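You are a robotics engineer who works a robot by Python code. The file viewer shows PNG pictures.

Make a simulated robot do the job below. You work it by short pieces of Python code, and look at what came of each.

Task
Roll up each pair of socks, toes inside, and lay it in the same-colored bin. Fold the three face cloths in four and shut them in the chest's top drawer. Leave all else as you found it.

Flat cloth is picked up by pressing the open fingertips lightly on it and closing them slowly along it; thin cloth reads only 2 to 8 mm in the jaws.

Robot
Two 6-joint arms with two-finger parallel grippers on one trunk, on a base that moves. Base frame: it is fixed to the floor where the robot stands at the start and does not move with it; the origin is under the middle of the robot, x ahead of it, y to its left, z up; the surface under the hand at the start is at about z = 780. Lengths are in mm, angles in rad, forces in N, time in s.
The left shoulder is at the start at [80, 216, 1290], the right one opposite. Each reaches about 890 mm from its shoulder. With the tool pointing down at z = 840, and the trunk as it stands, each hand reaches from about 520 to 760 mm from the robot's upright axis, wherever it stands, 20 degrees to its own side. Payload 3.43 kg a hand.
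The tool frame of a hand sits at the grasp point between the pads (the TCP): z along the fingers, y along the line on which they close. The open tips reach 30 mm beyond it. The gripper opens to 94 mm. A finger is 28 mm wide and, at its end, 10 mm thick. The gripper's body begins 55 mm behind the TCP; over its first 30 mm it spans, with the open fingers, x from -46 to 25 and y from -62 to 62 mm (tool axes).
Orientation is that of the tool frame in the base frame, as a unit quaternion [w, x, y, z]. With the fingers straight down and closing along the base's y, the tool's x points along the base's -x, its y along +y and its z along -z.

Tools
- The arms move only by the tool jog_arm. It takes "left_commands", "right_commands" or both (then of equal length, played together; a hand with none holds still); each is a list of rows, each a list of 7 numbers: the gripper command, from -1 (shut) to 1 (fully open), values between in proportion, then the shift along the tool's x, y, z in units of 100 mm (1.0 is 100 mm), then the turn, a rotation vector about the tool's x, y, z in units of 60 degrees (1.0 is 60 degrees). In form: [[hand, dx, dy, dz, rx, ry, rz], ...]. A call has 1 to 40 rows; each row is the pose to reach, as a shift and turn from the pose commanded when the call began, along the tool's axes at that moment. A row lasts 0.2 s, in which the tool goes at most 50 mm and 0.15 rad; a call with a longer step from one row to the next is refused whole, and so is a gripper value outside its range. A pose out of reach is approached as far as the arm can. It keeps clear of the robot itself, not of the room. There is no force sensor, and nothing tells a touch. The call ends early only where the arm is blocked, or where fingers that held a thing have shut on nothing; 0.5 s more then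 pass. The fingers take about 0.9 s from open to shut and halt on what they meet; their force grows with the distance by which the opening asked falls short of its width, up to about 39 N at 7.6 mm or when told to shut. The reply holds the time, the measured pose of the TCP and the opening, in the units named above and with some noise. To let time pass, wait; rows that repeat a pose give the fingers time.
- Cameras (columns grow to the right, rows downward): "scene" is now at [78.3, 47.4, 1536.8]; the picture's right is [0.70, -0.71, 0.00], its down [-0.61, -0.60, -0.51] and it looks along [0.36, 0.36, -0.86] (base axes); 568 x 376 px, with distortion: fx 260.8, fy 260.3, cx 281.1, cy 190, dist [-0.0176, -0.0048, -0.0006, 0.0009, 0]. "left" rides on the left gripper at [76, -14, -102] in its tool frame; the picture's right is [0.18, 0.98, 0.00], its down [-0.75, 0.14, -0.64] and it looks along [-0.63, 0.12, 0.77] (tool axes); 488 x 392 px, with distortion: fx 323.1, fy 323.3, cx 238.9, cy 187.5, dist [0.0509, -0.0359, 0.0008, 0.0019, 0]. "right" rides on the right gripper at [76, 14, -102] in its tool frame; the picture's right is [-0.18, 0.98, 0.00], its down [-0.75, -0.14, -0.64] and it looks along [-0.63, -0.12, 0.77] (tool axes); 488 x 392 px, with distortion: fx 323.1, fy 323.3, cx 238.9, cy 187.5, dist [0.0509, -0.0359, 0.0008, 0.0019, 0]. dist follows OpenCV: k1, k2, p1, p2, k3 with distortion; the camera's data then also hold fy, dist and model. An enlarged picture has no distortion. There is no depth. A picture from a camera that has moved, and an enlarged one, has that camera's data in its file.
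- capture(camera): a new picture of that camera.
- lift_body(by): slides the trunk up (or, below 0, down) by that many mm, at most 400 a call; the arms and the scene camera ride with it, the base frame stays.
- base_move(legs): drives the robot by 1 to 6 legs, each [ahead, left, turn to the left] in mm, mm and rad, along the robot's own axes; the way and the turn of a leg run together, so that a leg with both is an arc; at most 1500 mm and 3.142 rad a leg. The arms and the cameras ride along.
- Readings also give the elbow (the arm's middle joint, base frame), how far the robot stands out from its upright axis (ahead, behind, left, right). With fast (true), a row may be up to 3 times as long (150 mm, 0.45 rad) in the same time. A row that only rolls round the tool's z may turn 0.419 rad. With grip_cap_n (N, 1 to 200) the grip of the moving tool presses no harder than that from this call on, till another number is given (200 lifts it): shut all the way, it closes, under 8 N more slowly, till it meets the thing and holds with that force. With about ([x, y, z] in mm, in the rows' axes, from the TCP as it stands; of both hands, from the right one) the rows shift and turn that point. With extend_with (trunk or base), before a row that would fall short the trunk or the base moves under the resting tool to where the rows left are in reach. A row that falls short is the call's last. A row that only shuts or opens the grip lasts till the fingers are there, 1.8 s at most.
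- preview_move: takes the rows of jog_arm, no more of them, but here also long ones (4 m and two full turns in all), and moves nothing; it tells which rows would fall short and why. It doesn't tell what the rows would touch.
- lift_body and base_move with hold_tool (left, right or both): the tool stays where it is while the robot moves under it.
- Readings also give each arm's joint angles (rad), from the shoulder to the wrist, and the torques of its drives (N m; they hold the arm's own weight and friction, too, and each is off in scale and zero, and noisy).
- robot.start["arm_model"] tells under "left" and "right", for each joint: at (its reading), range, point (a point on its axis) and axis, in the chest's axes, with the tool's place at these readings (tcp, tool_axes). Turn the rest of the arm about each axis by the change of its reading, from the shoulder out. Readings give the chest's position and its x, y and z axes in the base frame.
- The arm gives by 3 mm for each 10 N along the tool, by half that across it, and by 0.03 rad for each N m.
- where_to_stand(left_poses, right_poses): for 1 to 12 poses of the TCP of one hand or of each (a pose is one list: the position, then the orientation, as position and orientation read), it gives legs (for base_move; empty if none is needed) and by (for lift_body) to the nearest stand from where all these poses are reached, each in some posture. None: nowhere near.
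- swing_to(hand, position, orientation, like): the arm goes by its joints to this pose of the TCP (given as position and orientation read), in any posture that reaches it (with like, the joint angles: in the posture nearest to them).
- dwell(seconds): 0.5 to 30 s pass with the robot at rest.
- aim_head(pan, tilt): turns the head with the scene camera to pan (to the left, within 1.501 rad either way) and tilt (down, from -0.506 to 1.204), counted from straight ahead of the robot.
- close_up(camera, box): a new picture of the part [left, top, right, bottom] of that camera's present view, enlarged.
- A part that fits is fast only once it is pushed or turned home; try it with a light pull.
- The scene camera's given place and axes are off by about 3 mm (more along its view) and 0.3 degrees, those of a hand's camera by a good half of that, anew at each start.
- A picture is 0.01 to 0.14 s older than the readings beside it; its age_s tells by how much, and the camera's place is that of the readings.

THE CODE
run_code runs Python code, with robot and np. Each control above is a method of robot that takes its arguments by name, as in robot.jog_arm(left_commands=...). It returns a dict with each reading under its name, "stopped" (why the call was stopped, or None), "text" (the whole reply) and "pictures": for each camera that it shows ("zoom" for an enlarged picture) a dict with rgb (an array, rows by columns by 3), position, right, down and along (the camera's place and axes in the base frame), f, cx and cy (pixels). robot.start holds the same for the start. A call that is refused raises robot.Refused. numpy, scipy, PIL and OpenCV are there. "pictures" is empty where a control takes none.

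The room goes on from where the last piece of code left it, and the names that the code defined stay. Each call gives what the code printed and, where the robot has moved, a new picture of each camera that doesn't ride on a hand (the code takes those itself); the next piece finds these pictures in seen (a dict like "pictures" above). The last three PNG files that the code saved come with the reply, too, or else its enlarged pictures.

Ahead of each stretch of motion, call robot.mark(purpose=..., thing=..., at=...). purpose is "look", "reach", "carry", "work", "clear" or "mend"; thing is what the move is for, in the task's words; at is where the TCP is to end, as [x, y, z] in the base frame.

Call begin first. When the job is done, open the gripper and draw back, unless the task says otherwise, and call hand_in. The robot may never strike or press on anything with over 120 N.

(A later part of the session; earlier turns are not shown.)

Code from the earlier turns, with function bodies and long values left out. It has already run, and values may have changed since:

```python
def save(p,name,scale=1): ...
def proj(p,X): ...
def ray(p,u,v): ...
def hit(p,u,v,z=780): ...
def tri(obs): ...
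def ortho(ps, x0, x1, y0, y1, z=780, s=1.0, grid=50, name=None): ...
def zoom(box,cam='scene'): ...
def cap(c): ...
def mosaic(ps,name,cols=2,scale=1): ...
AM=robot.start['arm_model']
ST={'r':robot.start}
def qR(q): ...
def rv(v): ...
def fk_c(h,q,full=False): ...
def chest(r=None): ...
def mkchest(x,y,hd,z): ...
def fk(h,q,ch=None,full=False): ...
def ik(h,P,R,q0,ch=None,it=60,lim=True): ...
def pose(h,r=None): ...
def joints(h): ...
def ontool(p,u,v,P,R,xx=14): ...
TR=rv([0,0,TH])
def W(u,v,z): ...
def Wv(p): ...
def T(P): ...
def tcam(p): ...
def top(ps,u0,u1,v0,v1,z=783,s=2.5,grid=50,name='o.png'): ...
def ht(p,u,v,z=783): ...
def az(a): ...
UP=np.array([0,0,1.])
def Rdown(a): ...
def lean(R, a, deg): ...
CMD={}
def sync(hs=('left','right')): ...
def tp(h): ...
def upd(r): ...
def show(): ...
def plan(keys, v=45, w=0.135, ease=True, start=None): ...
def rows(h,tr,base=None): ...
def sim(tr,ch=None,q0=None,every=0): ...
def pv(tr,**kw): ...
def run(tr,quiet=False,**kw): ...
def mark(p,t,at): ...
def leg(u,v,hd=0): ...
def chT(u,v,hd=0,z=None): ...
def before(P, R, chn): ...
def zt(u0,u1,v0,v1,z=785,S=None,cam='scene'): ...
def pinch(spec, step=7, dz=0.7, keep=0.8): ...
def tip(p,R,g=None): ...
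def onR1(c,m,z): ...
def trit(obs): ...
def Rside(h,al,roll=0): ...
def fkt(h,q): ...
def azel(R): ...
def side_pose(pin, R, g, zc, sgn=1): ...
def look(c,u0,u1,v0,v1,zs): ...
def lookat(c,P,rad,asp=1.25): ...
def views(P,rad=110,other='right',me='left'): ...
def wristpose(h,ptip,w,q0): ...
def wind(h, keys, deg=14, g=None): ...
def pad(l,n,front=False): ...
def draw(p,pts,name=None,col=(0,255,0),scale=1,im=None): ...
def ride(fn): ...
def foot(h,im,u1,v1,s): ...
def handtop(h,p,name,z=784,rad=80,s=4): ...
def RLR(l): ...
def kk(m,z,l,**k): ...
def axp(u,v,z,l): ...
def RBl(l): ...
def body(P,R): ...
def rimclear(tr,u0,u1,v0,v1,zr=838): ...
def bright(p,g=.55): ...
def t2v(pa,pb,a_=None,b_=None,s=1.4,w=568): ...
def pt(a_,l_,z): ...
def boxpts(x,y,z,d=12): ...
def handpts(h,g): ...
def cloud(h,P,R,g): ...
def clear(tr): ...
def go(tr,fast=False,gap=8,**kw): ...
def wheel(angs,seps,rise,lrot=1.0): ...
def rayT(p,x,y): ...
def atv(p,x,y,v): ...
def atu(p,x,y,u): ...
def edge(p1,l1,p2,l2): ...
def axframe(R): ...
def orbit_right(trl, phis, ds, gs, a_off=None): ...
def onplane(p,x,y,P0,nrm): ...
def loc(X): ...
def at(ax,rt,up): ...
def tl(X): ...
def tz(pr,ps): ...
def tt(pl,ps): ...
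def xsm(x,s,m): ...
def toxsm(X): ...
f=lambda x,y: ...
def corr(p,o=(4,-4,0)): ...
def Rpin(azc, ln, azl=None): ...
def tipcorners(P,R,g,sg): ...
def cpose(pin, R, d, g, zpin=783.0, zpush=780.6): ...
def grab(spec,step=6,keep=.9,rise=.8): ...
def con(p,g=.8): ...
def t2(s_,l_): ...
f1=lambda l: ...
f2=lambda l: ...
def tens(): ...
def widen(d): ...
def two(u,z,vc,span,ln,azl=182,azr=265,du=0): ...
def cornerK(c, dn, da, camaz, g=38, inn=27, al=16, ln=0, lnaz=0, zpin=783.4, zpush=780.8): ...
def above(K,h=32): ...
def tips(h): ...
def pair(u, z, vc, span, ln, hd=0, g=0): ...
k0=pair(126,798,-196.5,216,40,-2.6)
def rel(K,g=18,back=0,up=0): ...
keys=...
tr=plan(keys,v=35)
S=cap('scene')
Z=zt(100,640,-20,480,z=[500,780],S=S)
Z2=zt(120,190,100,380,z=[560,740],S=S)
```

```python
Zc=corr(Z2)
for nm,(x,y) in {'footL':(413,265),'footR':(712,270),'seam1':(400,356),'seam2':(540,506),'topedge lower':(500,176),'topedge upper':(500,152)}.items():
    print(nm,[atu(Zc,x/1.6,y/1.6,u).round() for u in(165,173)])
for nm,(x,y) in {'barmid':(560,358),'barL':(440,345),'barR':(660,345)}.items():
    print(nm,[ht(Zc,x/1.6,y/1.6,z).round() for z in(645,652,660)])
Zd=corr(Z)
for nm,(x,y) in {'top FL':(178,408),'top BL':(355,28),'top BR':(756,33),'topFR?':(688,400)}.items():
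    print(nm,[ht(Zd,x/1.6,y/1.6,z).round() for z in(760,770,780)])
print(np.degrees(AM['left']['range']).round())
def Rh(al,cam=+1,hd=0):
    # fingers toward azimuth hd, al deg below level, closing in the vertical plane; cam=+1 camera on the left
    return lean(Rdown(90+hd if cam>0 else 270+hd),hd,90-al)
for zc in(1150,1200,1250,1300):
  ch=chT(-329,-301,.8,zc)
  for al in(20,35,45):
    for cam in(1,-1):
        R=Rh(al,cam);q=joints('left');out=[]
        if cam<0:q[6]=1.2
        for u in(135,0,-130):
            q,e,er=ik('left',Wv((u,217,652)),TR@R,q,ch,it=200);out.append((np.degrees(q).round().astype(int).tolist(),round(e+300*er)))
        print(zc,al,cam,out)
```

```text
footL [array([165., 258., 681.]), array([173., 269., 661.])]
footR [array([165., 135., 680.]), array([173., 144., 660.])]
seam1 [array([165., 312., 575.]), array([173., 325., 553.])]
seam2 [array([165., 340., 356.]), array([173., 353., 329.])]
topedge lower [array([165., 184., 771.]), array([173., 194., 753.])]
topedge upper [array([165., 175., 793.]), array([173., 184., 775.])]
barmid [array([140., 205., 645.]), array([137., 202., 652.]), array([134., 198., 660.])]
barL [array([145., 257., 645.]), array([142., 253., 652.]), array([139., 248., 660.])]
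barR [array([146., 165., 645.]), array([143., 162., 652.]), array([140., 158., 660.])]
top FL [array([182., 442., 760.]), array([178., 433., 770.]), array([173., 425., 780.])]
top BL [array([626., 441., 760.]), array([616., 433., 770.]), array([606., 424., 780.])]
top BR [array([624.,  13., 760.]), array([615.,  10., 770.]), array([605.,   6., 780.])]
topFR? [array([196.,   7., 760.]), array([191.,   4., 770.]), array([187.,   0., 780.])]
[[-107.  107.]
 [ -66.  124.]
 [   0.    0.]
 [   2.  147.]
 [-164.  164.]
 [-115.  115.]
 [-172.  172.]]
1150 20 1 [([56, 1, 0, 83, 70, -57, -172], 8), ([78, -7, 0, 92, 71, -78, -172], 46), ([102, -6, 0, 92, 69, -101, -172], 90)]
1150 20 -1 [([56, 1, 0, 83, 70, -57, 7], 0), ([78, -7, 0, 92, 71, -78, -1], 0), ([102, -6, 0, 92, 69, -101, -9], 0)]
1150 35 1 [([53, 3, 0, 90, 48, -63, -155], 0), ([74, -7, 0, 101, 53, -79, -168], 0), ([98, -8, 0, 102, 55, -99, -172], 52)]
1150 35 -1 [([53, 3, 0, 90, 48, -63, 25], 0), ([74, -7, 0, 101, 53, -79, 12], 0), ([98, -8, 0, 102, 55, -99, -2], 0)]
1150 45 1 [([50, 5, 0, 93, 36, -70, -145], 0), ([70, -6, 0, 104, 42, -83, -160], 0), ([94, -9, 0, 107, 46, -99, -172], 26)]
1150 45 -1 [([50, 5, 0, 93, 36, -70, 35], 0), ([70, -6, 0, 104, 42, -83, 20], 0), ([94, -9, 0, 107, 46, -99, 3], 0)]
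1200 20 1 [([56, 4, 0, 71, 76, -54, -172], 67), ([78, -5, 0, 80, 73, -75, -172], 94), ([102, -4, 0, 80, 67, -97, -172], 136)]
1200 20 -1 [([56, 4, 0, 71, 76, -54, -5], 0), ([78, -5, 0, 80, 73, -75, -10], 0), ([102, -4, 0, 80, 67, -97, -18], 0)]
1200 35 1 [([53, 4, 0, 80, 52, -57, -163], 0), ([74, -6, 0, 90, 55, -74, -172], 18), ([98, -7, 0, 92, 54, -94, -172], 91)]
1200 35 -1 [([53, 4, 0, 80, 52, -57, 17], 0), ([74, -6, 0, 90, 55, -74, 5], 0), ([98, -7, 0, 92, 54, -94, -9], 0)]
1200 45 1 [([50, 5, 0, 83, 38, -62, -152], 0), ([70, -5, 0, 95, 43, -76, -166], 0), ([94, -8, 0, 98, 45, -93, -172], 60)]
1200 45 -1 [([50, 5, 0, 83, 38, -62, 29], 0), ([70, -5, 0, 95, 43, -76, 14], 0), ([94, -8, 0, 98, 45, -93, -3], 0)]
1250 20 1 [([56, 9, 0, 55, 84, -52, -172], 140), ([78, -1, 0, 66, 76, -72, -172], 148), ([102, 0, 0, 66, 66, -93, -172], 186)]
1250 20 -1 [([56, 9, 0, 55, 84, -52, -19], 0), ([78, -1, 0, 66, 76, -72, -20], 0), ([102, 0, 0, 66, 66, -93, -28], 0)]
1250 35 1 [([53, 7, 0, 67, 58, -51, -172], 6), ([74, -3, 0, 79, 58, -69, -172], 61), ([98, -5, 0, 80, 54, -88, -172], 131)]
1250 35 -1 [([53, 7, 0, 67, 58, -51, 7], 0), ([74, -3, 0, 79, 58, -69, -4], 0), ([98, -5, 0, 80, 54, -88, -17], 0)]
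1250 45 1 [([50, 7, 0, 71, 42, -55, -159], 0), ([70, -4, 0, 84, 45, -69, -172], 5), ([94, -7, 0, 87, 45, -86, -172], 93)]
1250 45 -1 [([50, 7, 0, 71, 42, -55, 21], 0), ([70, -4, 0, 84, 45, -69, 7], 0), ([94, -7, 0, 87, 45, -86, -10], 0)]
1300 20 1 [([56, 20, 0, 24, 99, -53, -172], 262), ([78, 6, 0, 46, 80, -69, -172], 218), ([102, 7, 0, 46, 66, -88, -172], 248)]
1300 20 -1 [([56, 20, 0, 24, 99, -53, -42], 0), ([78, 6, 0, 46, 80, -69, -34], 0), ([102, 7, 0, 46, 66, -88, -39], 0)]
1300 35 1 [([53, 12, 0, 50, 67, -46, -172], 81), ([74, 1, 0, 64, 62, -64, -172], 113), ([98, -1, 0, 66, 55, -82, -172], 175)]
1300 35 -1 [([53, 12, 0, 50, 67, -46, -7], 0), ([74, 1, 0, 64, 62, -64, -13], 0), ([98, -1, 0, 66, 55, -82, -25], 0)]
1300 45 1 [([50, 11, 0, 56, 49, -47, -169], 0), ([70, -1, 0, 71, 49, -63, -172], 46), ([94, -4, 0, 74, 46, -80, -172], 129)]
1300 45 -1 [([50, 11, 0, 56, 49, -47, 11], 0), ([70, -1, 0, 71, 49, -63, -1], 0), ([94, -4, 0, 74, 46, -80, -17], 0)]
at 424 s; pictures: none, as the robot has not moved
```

```python
RH=Rh(38,-1);bar=np.array([135,212,655.])
pre=bar-RH[:,2]*75
up=np.array([0,0,150.])
keys=[{'left':(np.array([70,20,925.]),lean(Rdown(160),0,45),28),'right':(np.array([110,-380,1010.]),lean(Rdown(240),0,42),30)},
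      {'left':(np.array([70,140,900.]),lean(Rdown(220),0,50),32),'right':(np.array([160,-450,1070.]),lean(Rdown(205),0,42),38)},
      {'left':(pre+up,RH,32),'right':(np.array([190,-490,1090.]),lean(Rdown(185),0,42),38)}]
tr=plan(keys,w=.14)
mark('reach',"chest's top drawer handle",pre)
q=sim(tr);clear(tr)
for h in('left','right'):
    P,R,g=tr[h][-1];pts=fk(h,q[h],chT(-329,-301,.8,1250),True)[2];print(h,[T(p).round().tolist() for p in pts[[0,3,5]]])
pv(tr);
```

```text
left 24 rows; worst 0.0 min [  2. -26.   0.  88.   4. -67. -92.] max [ 60.  -2.   0. 125.  49. -59.  16.] end [ 60.  -2.   0.  88.  49. -65.  16.] elbow zmin 1036
right 24 rows; worst 0.0 min [-48. -12.   0. 115. -31. -94. -37.] max [ -4.   2.   0. 136.  -3. -78.  -2.] end [ -4.   2.   0. 134.  -3. -94.  -2.] elbow zmin 1036
hand gap min 99 at row 0 lowest {'left': 812, 'right': 882}
left [[-252.0, -84.0, 1352.0], [-239.0, -62.0, 887.0], [-85.0, 211.0, 828.0]]
right [[-246.0, -516.0, 1352.0], [-194.0, -511.0, 890.0], [53.0, -491.0, 1092.0]]
left hand would fall short: row 7, 8, 9, 10, 11, 12, 13, 14, 15, 16, 17, 18, 19, 20, 21, 22, 23, 24 (row 7: the arm would meet the robot's body; short by 5.0 mm and 0.052 rad; another posture of the arm reaches the last pose; with extend_with the robot looks for a place from which the rows are in reach)
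at 424 s; pictures: scene
```

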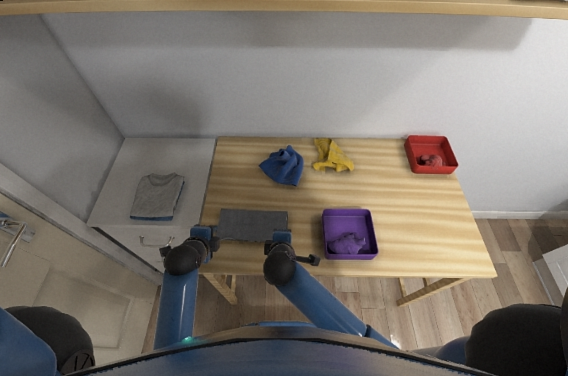

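```python
keys=[{'left':(np.array([115,10,935.]),lean(Rdown(150),0,32),28),'right':(np.array([110,-380,1010.]),lean(Rdown(240),0,42),30)},
      {'left':(np.array([105,135,910.]),lean(Rdown(215),0,40),32),'right':(np.array([160,-450,1070.]),lean(Rdown(205),0,42),38)},
      {'left':(pre+up,RH,32),'right':(np.array([190,-490,1090.]),lean(Rdown(185),0,42),38)}]
tr=plan(keys,w=.14)
q=sim(tr);pv(tr)
trp={'left':tr['left']+[(np.array([u,212,655.+150]),RH,32) for u in(110,135,100,60,30,0,-30,-60,-90,-120,-150,-180)]}
sim(trp);pv(trp);
```

```text
left 24 rows; worst 0.0 min [  1. -24.   0.  88.   3. -79. -91.] max [ 60.  -2.   0. 124.  49. -61.  16.] end [ 60.  -2.   0.  88.  49. -65.  16.] elbow zmin 1036
right 24 rows; worst 0.0 min [-48. -12.   0. 115. -31. -94. -37.] max [ -4.   2.   0. 136.  -3. -78.  -2.] end [ -4.   2.   0. 134.  -3. -94.  -2.] elbow zmin 1036
every row is in reach
left 36 rows; worst 0.0 min [  1. -24.   0.  70.   3. -95. -91.] max [106.   6.   0. 124.  54. -52.  16.] end [106.  -5.   0.  82.  49. -95. -20.] elbow zmin 1036
every row is in reach
at 424 s; pictures: scene
```

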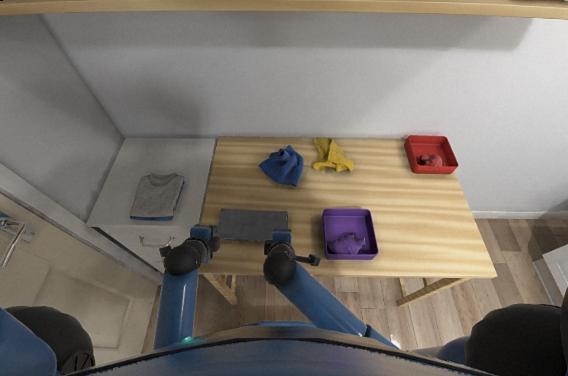

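```python
mark('reach',"chest's top drawer handle",pre)
if go(tr):
    r=ride(lambda: robot.lift_body(by=-150));show()
    L=cap('left');save(L['rgb'],'a.png',2)
    S=cap('scene');Z2=zt(120,190,100,380,z=[560,740],S=S);save(Z2['rgb'],'b.png',1.6)
```

```text
left 24 rows; worst 0.0 min [  1. -24.   0.  88.   3. -79. -91.] max [ 60.  -2.   0. 124.  49. -61.  16.] end [ 60.  -2.   0.  88.  49. -65.  16.] elbow zmin 1036
right 24 rows; worst 0.0 min [-48. -12.   0. 115. -31. -94. -37.] max [ -4.   2.   0. 136.  -3. -78.  -2.] end [ -4.   2.   0. 134.  -3. -94.  -2.] elbow zmin 1036
hand gap min 101 at row 0 lowest {'left': 812, 'right': 883}
every row is in reach
t 429.4 stopped None chest [-329.4 -301.  1400. ] hd 0.8
  left [ 76.9 213.9 852.5] err [1.  1.9 1.3] [-0.  -0.  -0.1] open 30.4 q [ 60.  -1.   0.  88.  49. -65.  16.] tau [-0.59, 7.84, -0.03, 7.96, 0.74, 0.34, 0.09]
  right [ 189.2 -489.7 1090.5] err [-0.8  0.3  0.5] [ 0.1 -0.5  0.4] open 36.3 q [ -4.   2.   0. 134.  -3. -94.  -2.] tau [-0.74, 6.35, -0.12, 8.58, -0.19, 0.7, 0.1]
t 431.8 stopped None chest [-329.6 -300.9 1249.5] hd 0.8
  left [ 76.8 213.7 703.6] err [1.  1.6 2.9] [ 0.1  0.  -0.2] open 30.4 q [ 60.  -1.   0.  88.  49. -65.  16.] tau [-0.12, 8.77, -0.05, 7.45, 0.92, 0.4, 0.04]
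  right [ 188.8 -490.   941.3] err [-1.1 -0.1  1.7] [ 0.  -0.5  0.3] open 36.3 q [ -4.   2.   0. 134.  -3. -94.  -2.] tau [-0.17, 7.31, -0.32, 8.41, -0.09, 0.7, 0.05]
at 432 s; pictures: scene, a.png, b.png
```

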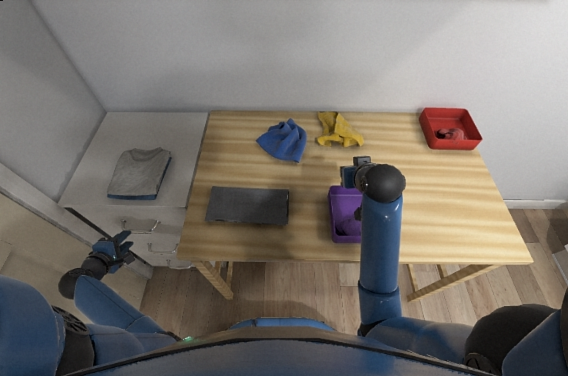

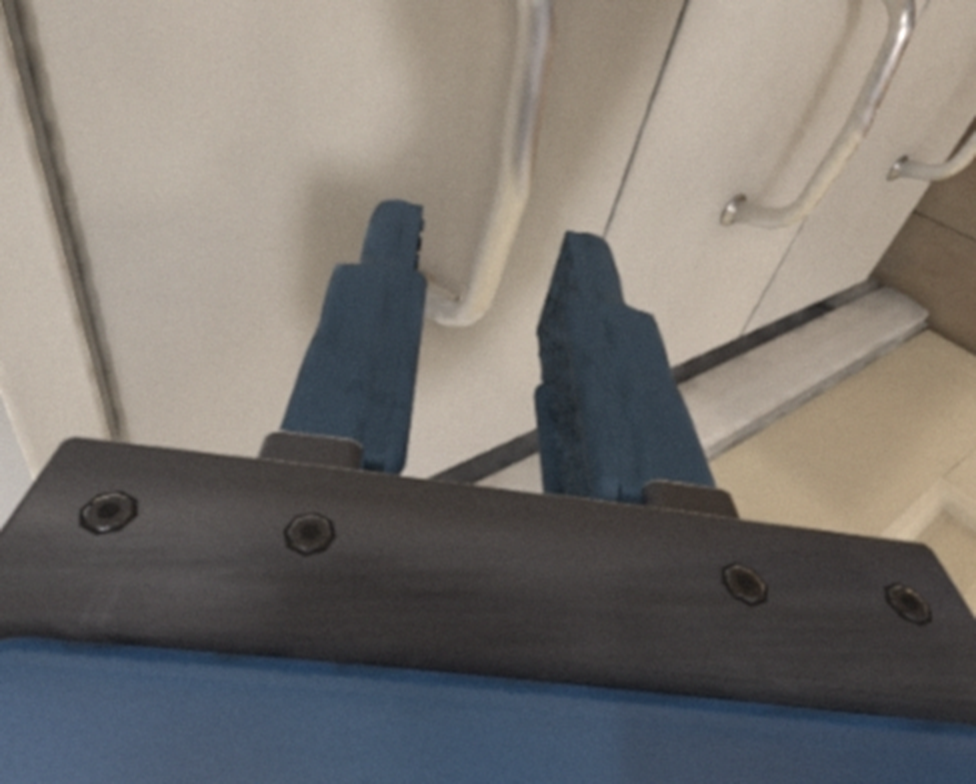

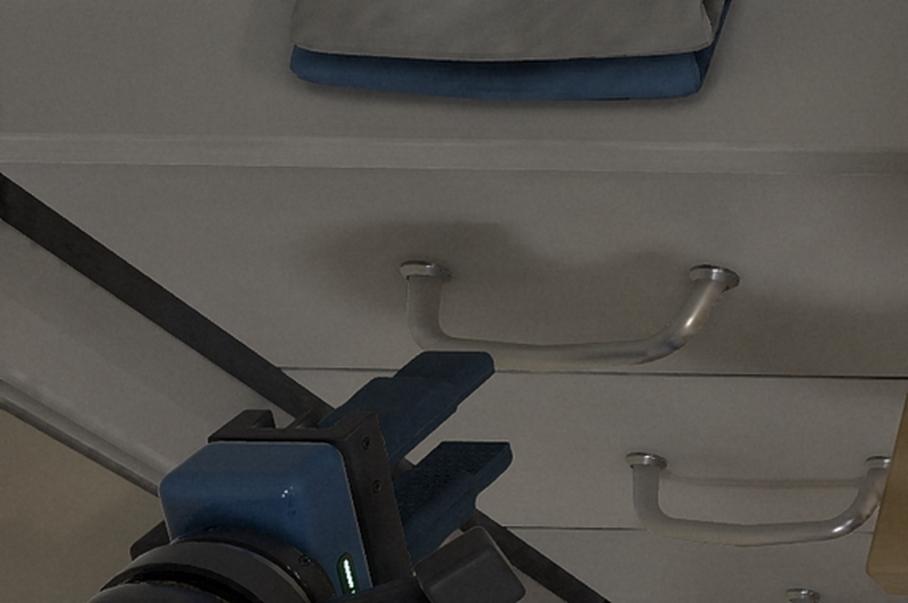

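```python
Zc=corr(Z2)
print('corner',trit([(L,231,157),(Zc,430/1.6,338/1.6)]))
print('foot2',trit([(L,733/2,208/2),(Zc,646/1.6,461/1.6)]))
# bar: scene pixel against the hand camera's bar line
for (x,y) in[(500,351),(560,355),(620,353)]:
    best=[]
    for t in np.linspace(0,1,200):
        pl=np.array([[482,290],[512,195],[525,100],[535,0]])/2;i=min(2,int(t*3));f=t*3-i;p=pl[i]*(1-f)+pl[i+1]*f
        X,e=trit([(L,p[0],p[1]),(Zc,x/1.6,y/1.6)]);best.append((np.sum(e),X.round(1).tolist(),p.round().tolist()))
    print(min(best))
for nm,(x,y) in {'footL':(425,271),'footR':(714,277),'seam1':(400,372),'topedge lower':(500,168),'topedge upper':(500,143)}.items():
    print(nm,[atu(Zc,x/1.6,y/1.6,u).round() for u in(173,178,183)])
for u in(173,178,183):print(u,'seam',atu(L,650/2,115/2,u).round(),'gap top',atu(L,60/2,220/2,u).round())
```

```text
corner (array([148.7, 269.7, 641.3]), array([1.6, 1.6]))
foot2 (array([179.5, 280.4, 412.3]), array([1., 1.]))
(np.float64(0.2), [147.1, 240.6, 633.0], [249.0, 119.0])
(np.float64(0.0), [144.7, 212.7, 635.0], [258.0, 81.0])
(np.float64(0.0), [144.0, 184.2, 639.7], [264.0, 33.0])
footL [array([173., 270., 658.]), array([178., 277., 648.]), array([183., 284., 637.])]
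footR [array([173., 145., 656.]), array([178., 150., 645.]), array([183., 156., 635.])]
seam1 [array([173., 340., 546.]), array([178., 348., 534.]), array([183., 356., 522.])]
topedge lower [array([173., 191., 753.]), array([178., 197., 744.]), array([183., 203., 735.])]
topedge upper [array([173., 181., 774.]), array([178., 187., 765.]), array([183., 193., 756.])]
173 seam [173. 215. 534.] gap top [173. 227. 756.]
178 seam [178. 217. 526.] gap top [178. 230. 756.]
183 seam [183. 220. 519.] gap top [183. 232. 755.]
at 432 s; pictures: none, as the robot has not moved
```

```python
bar=np.array([144,214,638.]);G=bar-RH[:,2]*13
tr=plan([{'left':(G-RH[:,2]*35,RH,32),'v':28},{'left':(G,RH,32),'v':14}])
mark('reach',"chest's top drawer handle",G)
if go(tr):
    L=cap('left');save(L['rgb'],'a.png',2)
    S=cap('scene');Z2=zt(120,190,100,380,z=[560,740],S=S);save(Z2['rgb'],'b.png',1.6)
```

```text
left 6 rows; worst 0.0 min [ 52.  -1.   0.  68.  50. -62.  11.] max [ 58.   7.   0.  85.  54. -51.  15.] end [ 52.   7.   0.  68.  54. -51.  11.] elbow zmin 887
hand gap min 587 at row 0 lowest {'left': 607}
every row is in reach
t 433.3 stopped None chest [-329.1 -300.7 1249.5] hd 0.8
  left [135.  215.4 648. ] err [1.2 1.4 2. ] [ 0.1 -0.  -0.2] open 30.4 q [ 52.   7.   0.  68.  53. -52.  11.] tau [-0.17, 10.03, 0.0, 7.7, 0.64, 0.19, 0.14]
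  right [ 189.3 -489.9  941. ] err [-0.6  0.   1.4] [ 0.  -0.5  0.3] open 36.3 q [ -4.   2.   0. 134.  -3. -94.  -2.] tau [0.05, 6.63, -0.15, 8.79, -0.06, 0.68, 0.05]
at 433 s; pictures: scene, a.png, b.png
```

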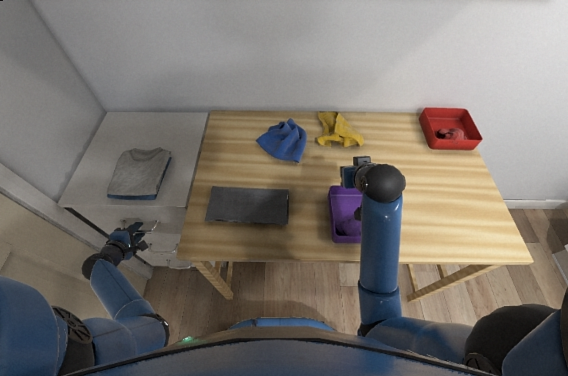

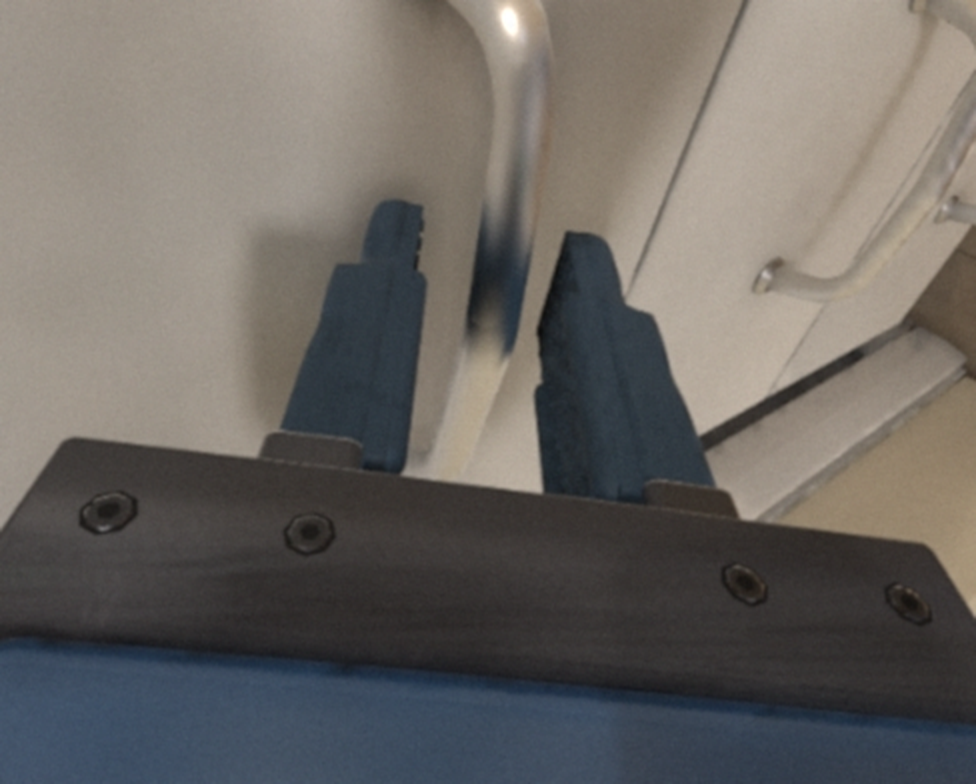

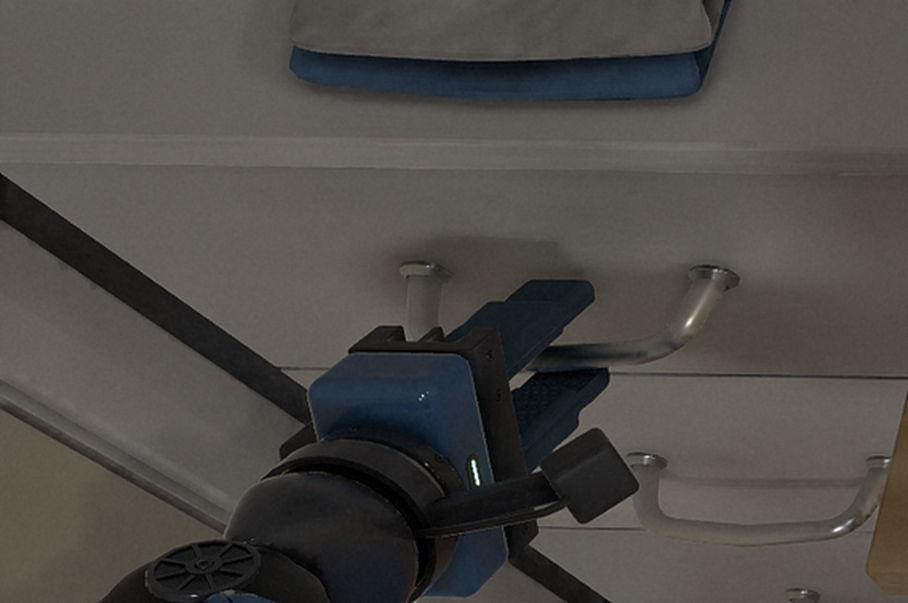

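```python
yup=RH[:,1]*np.sign(RH[2,1]);G2=G-3*yup+RH[:,2]*1
mark('work',"chest's top drawer: open",G2+np.array([-60,0,0]))
run({'left':[(G2,RH,16),(G2,RH,0),(G2,RH,0)]},grip_cap_n=200)
tr=plan([{'left':(G2+np.array([-60,0,0]),RH,0),'v':12}])
run(tr)
L=cap('left');save(L['rgb'],'a.png',1.5)
S=cap('scene');Z2=zt(0,300,0,450,z=[540,770],S=S);save(bright(Z2,.7)['rgb'],'b.png',1.6)
```

```text
t 434.6 stopped None chest [-329.5 -301.5 1249.5] hd 0.8
  left [135.1 215.6 646.4] err [2.4 1.6 3.4] [ 0.4 -0.1 -0.3] open 11.7 q [ 52.   7.   0.  67.  54. -51.  10.] tau [0.83, 8.89, 0.01, 5.51, 0.16, 0.16, 0.21]
  right [ 189.1 -490.5  940.8] err [-0.8 -0.5  1.2] [ 0.1 -0.5  0.4] open 36.3 q [ -4.   2.   0. 134.  -3. -94.  -2.] tau [-0.03, 6.87, -0.17, 8.84, -0.03, 0.62, 0.01]
t 436.1 stopped None chest [-329.4 -301.2 1249.6] hd 0.8
  left [ 75.8 215.9 646.4] err [3.1 1.9 3.4] [ 0.4 -0.3 -0.4] open 11.7 q [ 60.   1.   0.  74.  54. -58.   5.] tau [1.71, 6.97, -0.05, 5.82, 0.01, 0.16, 0.24]
  right [ 189.1 -490.2  940.9] err [-0.7 -0.2  1.3] [ 0.1 -0.5  0.4] open 36.3 q [ -4.   2.   0. 134.  -3. -94.  -2.] tau [-0.14, 6.74, -0.14, 8.75, -0.09, 0.62, 0.02]
at 436 s; pictures: scene, a.png, b.png
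```

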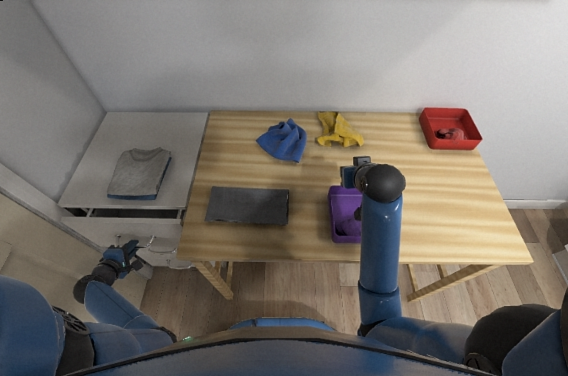

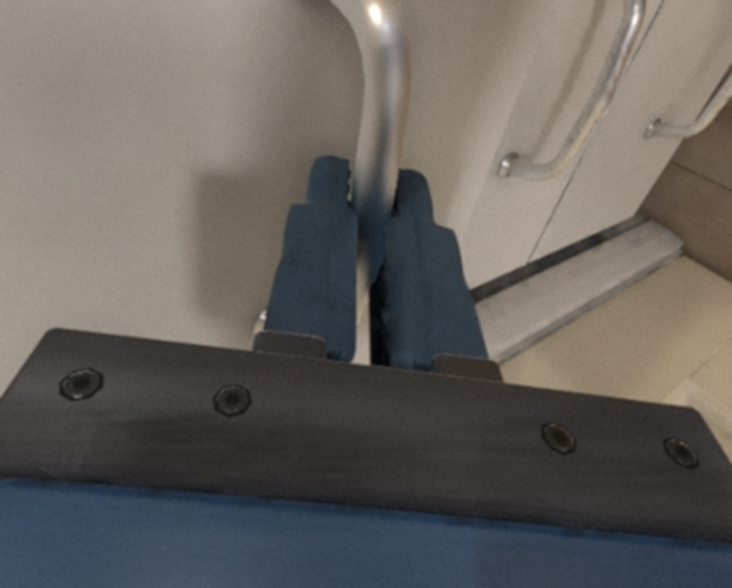

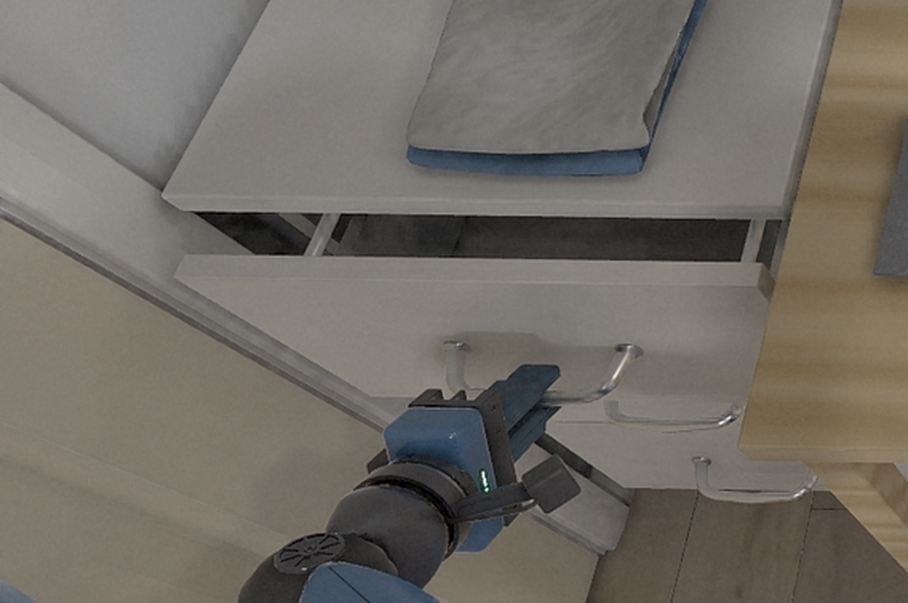

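```python
G3=G2+np.array([1,1,2.])
mark('work',"chest's top drawer: open",G3+np.array([-230,0,0]))
tr=plan([{'left':(G3+np.array([-230,0,0]),RH,0),'v':20}])
if go(tr):
    S=cap('scene');Z2=zt(-100,300,0,450,z=[540,770],S=S);save(bright(Z2,.7)['rgb'],'b.png',1.6)
```

```text
left 10 rows; worst 0.0 min [ 62.  -6.   0.  75.  53. -82. -12.] max [ 90.   0.   0.  81.  55. -59.   5.] end [ 90.  -6.   0.  81.  53. -82. -12.] elbow zmin 886
hand gap min 609 at row 0 lowest {'left': 615}
every row is in reach
t 438.5 stopped None chest [-329.  -300.9 1249.5] hd 0.8
  left [-93.7 216.7 646.3] err [2.6 1.7 1.3] [ 0.3 -0.3 -0.5] open 11.7 q [ 90.  -5.   0.  81.  53. -82. -12.] tau [1.47, 8.05, 0.06, 7.56, 0.69, 0.27, 0.37]
  right [ 189.5 -490.   940.8] err [-0.4  0.   1.2] [ 0.  -0.4  0.3] open 36.3 q [ -4.   2.   0. 134.  -3. -94.  -2.] tau [-0.13, 6.75, -0.06, 8.75, -0.08, 0.64, 0.06]
at 438 s; pictures: scene, b.png
```

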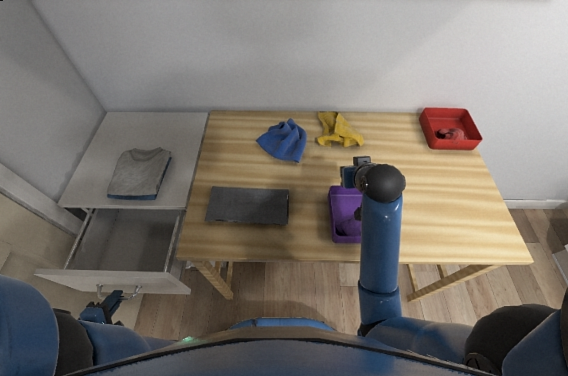

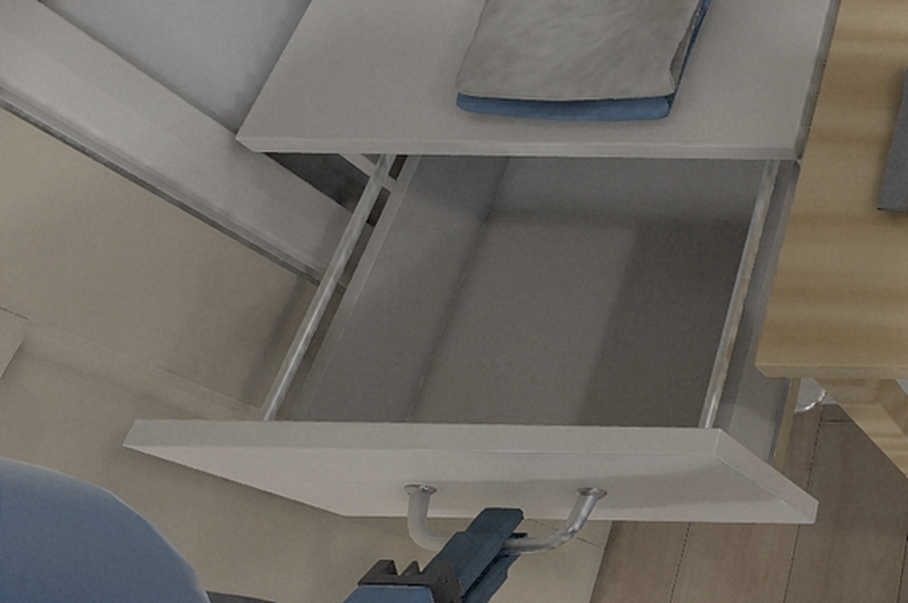

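```python
Zc=corr(Z2)
def sym(a,b,vc=215):
    zs=np.arange(500,790.);d=[ht(Zc,a[0]/1.6,a[1]/1.6,z)[1]+ht(Zc,b[0]/1.6,b[1]/1.6,z)[1]-2*vc for z in zs];z=zs[np.argmin(np.abs(d))]
    return ht(Zc,a[0]/1.6,a[1]/1.6,z).round(),ht(Zc,b[0]/1.6,b[1]/1.6,z).round()
print('panel outer top',sym((123,446),(715,455)),'inner top',sym((137,420),(719,429)))
print('rails',sym((330,285),(742,288)))
print('side top outer',sym((372,228),(752,228)))
print('panel bottom right',[atu(Zc,815/1.6,522/1.6,u).round() for u in(-55,-50,-45)])
for z in(540,550,560,570):print(z,'left bottom edge',ht(Zc,412/1.6,415/1.6,z).round(),ht(Zc,490/1.6,212/1.6,z).round(),ht(Zc,510/1.6,158/1.6,z).round())
Z3=zt(0,400,0,450,z=[540,600],S=S);save(con(Z3,1)['rgb'] if False else bright(Z3,.55)['rgb'],'a.png',1.6)
```

```text
panel outer top (array([-47., 410., 754.]), array([-48.,  19., 754.])) inner top (array([-31., 409., 755.]), array([-31.,  20., 755.]))
rails (array([ 90., 374., 694.]), array([ 92.,  56., 694.]))
side top outer (array([140., 367., 688.]), array([145.,  63., 688.]))
panel bottom right [array([-55.,   5., 575.]), array([-50.,  14., 548.]), array([-45.,  23., 521.])]
540 left bottom edge [ 33. 381. 540.] [225. 384. 540.] [284. 385. 540.]
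550 left bottom edge [ 30. 374. 550.] [221. 376. 550.] [278. 378. 550.]
560 left bottom edge [ 28. 367. 560.] [216. 369. 560.] [273. 371. 560.]
570 left bottom edge [ 25. 360. 570.] [211. 362. 570.] [268. 363. 570.]
at 438 s; pictures: a.png
```

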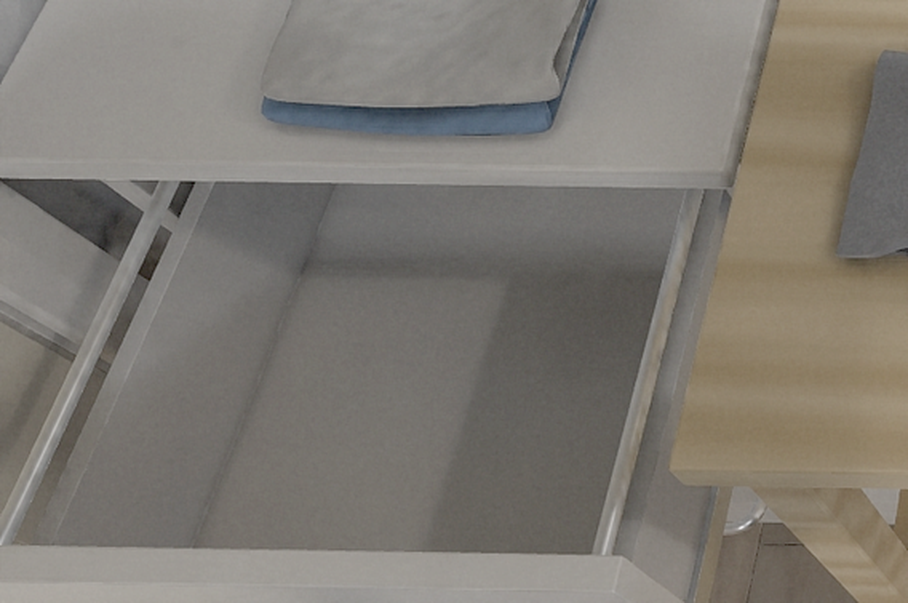

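```python
mark('work',"chest's top drawer: open",G3+np.array([-280,0,0]))
run({'left':[(G3+np.array([-230-d,0,0]),RH,0) for d in(5,13,21,27)]})
r=ST['r'];err=T(r['left_position'])-CMD['left'][0]
if err[0]<5.5:
    run({'left':[(G3+np.array([-257-d,0,0]),RH,0) for d in(5,12,19,23)]})
S=cap('scene');Z2=zt(-150,300,0,450,z=[540,770],S=S);save(bright(Z2,.7)['rgb'],'b.png',1.6)
```

```text
t 439.6 stopped None chest [-328.9 -300.9 1249.5] hd 0.8
  left [-120.6  216.8  646.3] err [2.7 1.8 1.3] [ 0.3 -0.3 -0.5] open 11.7 q [ 95.  -5.   0.  81.  52. -86. -15.] tau [1.94, 7.89, 0.0, 7.68, 0.58, 0.25, 0.27]
  right [ 189.5 -490.   940.7] err [-0.4  0.   1.1] [ 0.  -0.4  0.3] open 36.3 q [ -4.   2.   0. 134.  -3. -94.  -2.] tau [0.03, 6.75, -0.16, 8.98, -0.08, 0.65, 0.04]
t 440.6 stopped None chest [-328.8 -300.8 1249.5] hd 0.8
  left [-144.1  216.9  646.3] err [2.2 1.9 1.3] [ 0.3 -0.3 -0.5] open 11.7 q [ 99.  -5.   0.  81.  51. -89. -18.] tau [1.29, 7.75, 0.06, 7.85, 0.6, 0.31, 0.35]
  right [ 189.5 -490.   940.7] err [-0.4  0.   1.1] [ 0.  -0.4  0.3] open 36.3 q [ -4.   2.   0. 134.  -3. -94.  -2.] tau [0.13, 6.9, 0.06, 8.95, -0.11, 0.64, 0.05]
at 441 s; pictures: scene, b.png
```

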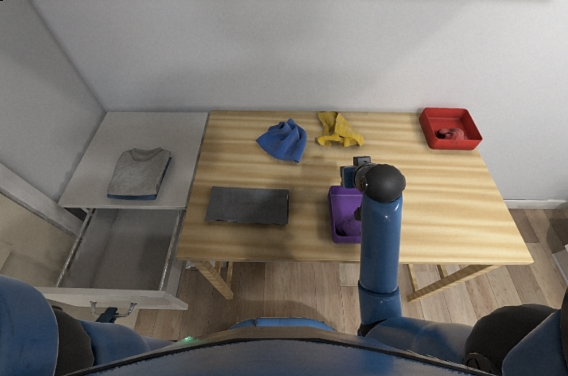

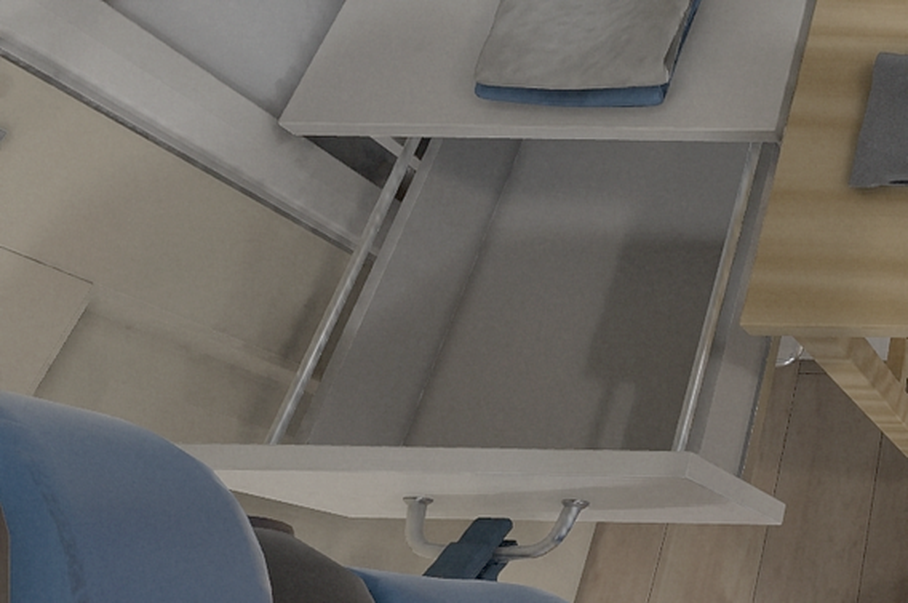

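```python
BOX={'panel':(-98,-81,19,411,535,755),'railR':(-81,178,48,63,555,700),'railL':(-81,178,367,382,555,700),'floor':(-81,400,60,370,540,558),'chest':(178,620,8,435,755,773),'table':(0,613,-1010,0,750,780),'shirts':(195,400,90,310,770,805),'purple':(52,220,-609,-441,780,837),'handle':(-143,-98,145,285,632,650)}
def boxd(pts,b):
    lo=np.array(b[0::2],float);hi=np.array(b[1::2],float);d=np.maximum(lo-pts,pts-hi)
    return np.where((d<0).all(1),d.max(1),np.linalg.norm(np.maximum(d,0),axis=1)).min()
def room(tr,h='left',ch=None,q0=None,skip=()):
    q=joints(h) if q0 is None else q0;out={k:(1e9,0) for k in BOX};oa={k:(1e9,0) for k in BOX}
    for i,(P,R,g) in enumerate(tr[h]):
        q,e,er=ik(h,Wv(P),TR@R,q,ch);pts=fk(h,q,ch,True)[2];el=T(pts[3]);wr=T(pts[5])
        seg=el+np.linspace(0,1,12)[:,None]*(wr-el);c=cloud(h,P,R,g)
        for k,b in BOX.items():
            d=boxd(c,b);out[k]=min(out[k],(round(d),i));d=boxd(seg,b)-58;oa[k]=min(oa[k],(round(d),i))
    print('hand',{k:v for k,v in out.items() if v[0]<60 and k not in skip});print('forearm',{k:v for k,v in oa.items() if v[0]<80})
hp=handpts('left',30);print(hp.min(0),hp.max(0))
for z0 in(-55,-85,-110,-140,-170,-200,-230):
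    m=(hp[:,2]<=z0)&(hp[:,2]>z0-30)
    if m.any():print(z0,hp[m].min(0)[:2].round(),hp[m].max(0)[:2].round())
P0=CMD['left'][0]+1.3*yup
Kc=tip((175,-190.5,785.5),Rdown(177.7),62)
keys=[{'left':(P0,RH,32),'n':2},{'left':(P0,RH,32),'n':1},{'left':(P0-RH[:,2]*36,RH,32),'v':18},
      {'left':(np.array([-178,222,745.]),lean(Rdown(268),0,42),36)},
      {'left':(np.array([-135,215,825.]),lean(Rdown(255),0,30),42)},
      {'left':(np.array([10,135,870.]),lean(Rdown(228),10,18),50)},
      {'left':(np.array([135,-50,880.]),lean(Rdown(195),0,8),60)},
      {'left':above(Kc,34)}]
tr=plan(keys,v=47);sim(tr);room(tr);clear(tr);pv(tr);
```

```text
[ -62.   -62.  -252.3] [95. 62. 30.]
-55 [-62. -62.] [25. 62.]
-85 [-62. -62.] [95. 62.]
-110 [-62. -55.] [95. 55.]
-140 [-35. -35.] [35. 35.]
-170 [-47. -44.] [44. 47.]
-200 [-47. -45.] [47. 48.]
-230 [-40. -37.] [31. 38.]
left 23 rows; worst 88.5 min [ -15.   -7.    0.   81.   -0. -115.  -18.] max [104.  19.   0. 133.  51. -89.  12.] end [ -15.   19.    0.  103.   -0. -115.   12.] elbow zmin 885
hand {'panel': (8, 2), 'table': (40, 22), 'handle': (-9, 3)}
forearm {}
hand gap min 181 at row 22 lowest {'left': 607}
left hand would fall short: row 15, 16, 17, 18, 19, 20, 21, 22, 23 (row 15: joint 5 at its end (1 is at the shoulder); short by 30.0 mm and 0.087 rad; the last pose is in reach with the trunk moved by 50.0 mm; with extend_with the robot looks for a place from which the rows are in reach)
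at 441 s; pictures: scene
```

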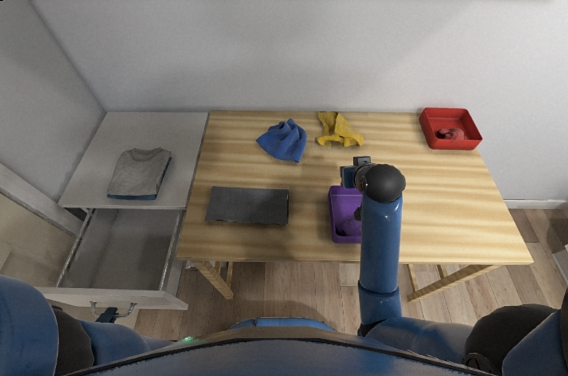

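```python
mark('clear',"chest's top drawer handle",P0-RH[:,2]*38)
tr=plan([{'left':(P0,RH,32),'n':2},{'left':(P0,RH,32),'n':1},{'left':(P0-RH[:,2]*38,RH,32),'v':18}])
run(tr)
mark('reach','grey face cloth, middle',Kc[0])
ride(lambda: robot.lift_body(by=80))
keys=[{'left':(np.array([-150,218,815.]),lean(Rdown(260),0,36),40)},
      {'left':(np.array([10,135,870.]),lean(Rdown(228),10,18),50)},
      {'left':(np.array([135,-50,880.]),lean(Rdown(195),0,6),60)},
      {'left':above(Kc,34)}]
tr=plan(keys,v=47);room(tr)
if go(tr):
    L=cap('left');handtop('left',L,'a.png',z=788,rad=150,s=2.5)
    S=cap('scene');Z2=zt(-150,300,0,450,z=[540,770],S=S);save(bright(Z2,.7)['rgb'],'b.png',1.2)
```

```text
t 443.1 stopped None chest [-329.3 -300.8 1249.5] hd 0.8
  left [-175.1  217.8  671.6] err [0.4 2.8 2.2] [ 0.4 -0.1 -0.4] open 31.6 q [105.  -5.   0.  86.  50. -96. -17.] tau [-0.39, 6.28, -0.08, 6.59, 0.84, -0.25, 0.08]
  right [ 189.2 -489.9  940.9] err [-0.7  0.1  1.3] [ 0.  -0.5  0.3] open 36.3 q [ -4.   2.   0. 134.  -3. -94.  -2.] tau [0.16, 6.81, -0.27, 8.8, -0.05, 0.62, 0.05]
hand {'panel': (36, 0), 'table': (40, 16)}
forearm {}
left 17 rows; worst 0.0 min [ -15.  -10.    0.   91.   -0. -112.  -15.] max [103.  15.   0. 123.  47. -97.  12.] end [ -15.   15.    0.   94.   -0. -108.   12.] elbow zmin 966
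hand gap min 189 at row 16 lowest {'left': 725}
every row is in reach
t 448.6 stopped None chest [-329.5 -300.6 1329.8] hd 0.8
  left [ 174.2 -190.3  849.3] err [-0.8  0.2 -0.2] [ 0.1 -0.1 -0.1] open 62.8 q [ -15.   15.    0.   94.   -0. -109.   12.] tau [0.27, 12.4, 0.02, 7.69, 0.04, 0.12, 0.05]
  right [ 189.4 -489.4 1020.5] err [-0.6  0.5  0.6] [-0.  -0.5  0.4] open 36.3 q [ -4.   2.   0. 134.  -3. -94.  -2.] tau [0.15, 6.55, -0.01, 8.76, -0.09, 0.61, 0.05]
at 449 s; pictures: scene, a.png, b.png
```

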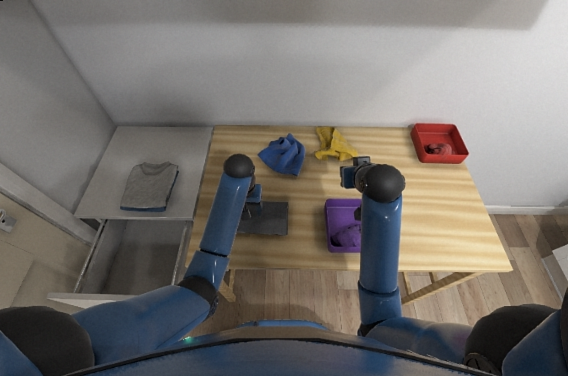

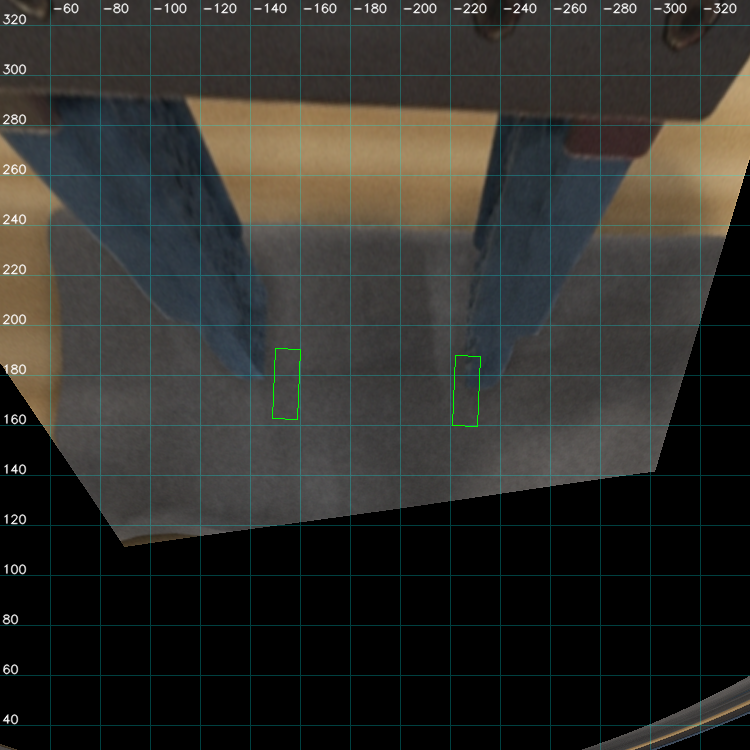

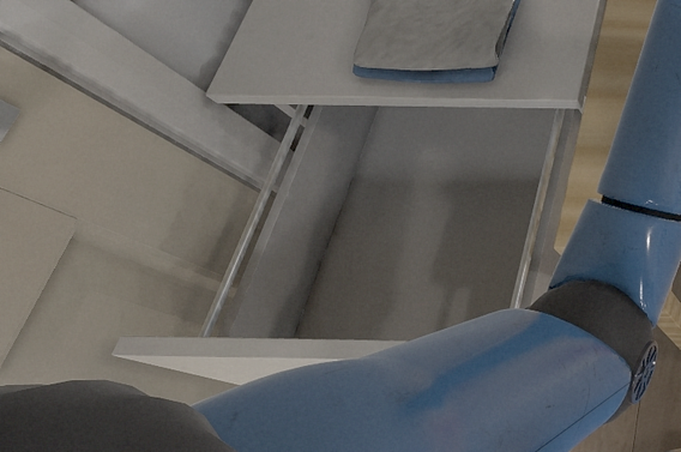

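```python
Kc=tip((176,-190,786.0),Rdown(177.7),62)
mark('work','grey face cloth: second fold',Kc[0])
tr=plan([{'left':above(Kc,10),'v':20},{'left':Kc,'v':8}])
run(tr)
n=10
run({'left':[(Kc[0]+UP*(0.8*i/n),Kc[1],62*max(0,1-i/n)) for i in range(1,n+3)]})
L=cap('left');save(L['rgb'],'a.png',2)
S=cap('scene');Z=zt(60,300,-360,-30,z=[780,820],S=S);save(bright(Z,.7)['rgb'],'b.png',1.6)
Zr=cap('right');save(Zr['rgb'],'c.png',1.5)
```

```text
t 450.1 stopped None chest [-329.7 -301.  1329.8] hd 0.8
  left [ 175.4 -189.8  817.5] err [-0.6  0.2  1.5] [ 0.1 -0.1 -0.1] open 58.9 q [ -15.   14.    0.   89.   -0. -103.   12.] tau [-0.19, 11.57, -0.03, 6.01, -0.01, 0.16, 0.06]
  right [ 189.2 -489.8 1020.4] err [-0.7  0.1  0.5] [ 0.  -0.5  0.3] open 36.3 q [ -4.   2.   0. 134.  -3. -94.  -2.] tau [0.14, 7.07, 0.02, 8.88, -0.07, 0.61, 0.07]
t 453.6 stopped None chest [-329.9 -301.  1329.8] hd 0.8
  left [ 175.8 -189.3  818.5] err [-0.2  0.7  1.5] [ 0.1 -0.1  0. ] open 7.8 q [ -15.   14.    0.   89.   -0. -103.   12.] tau [-0.07, 10.9, 0.04, 6.14, 0.0, 0.17, 0.08]
  right [ 189.1 -489.8 1020.6] err [-0.8  0.1  0.7] [ 0.  -0.5  0.3] open 36.3 q [ -4.   2.   0. 134.  -3. -94.  -2.] tau [0.06, 7.03, -0.17, 8.79, -0.06, 0.6, 0.02]
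at 454 s; pictures: scene, a.png, b.png, c.png
```

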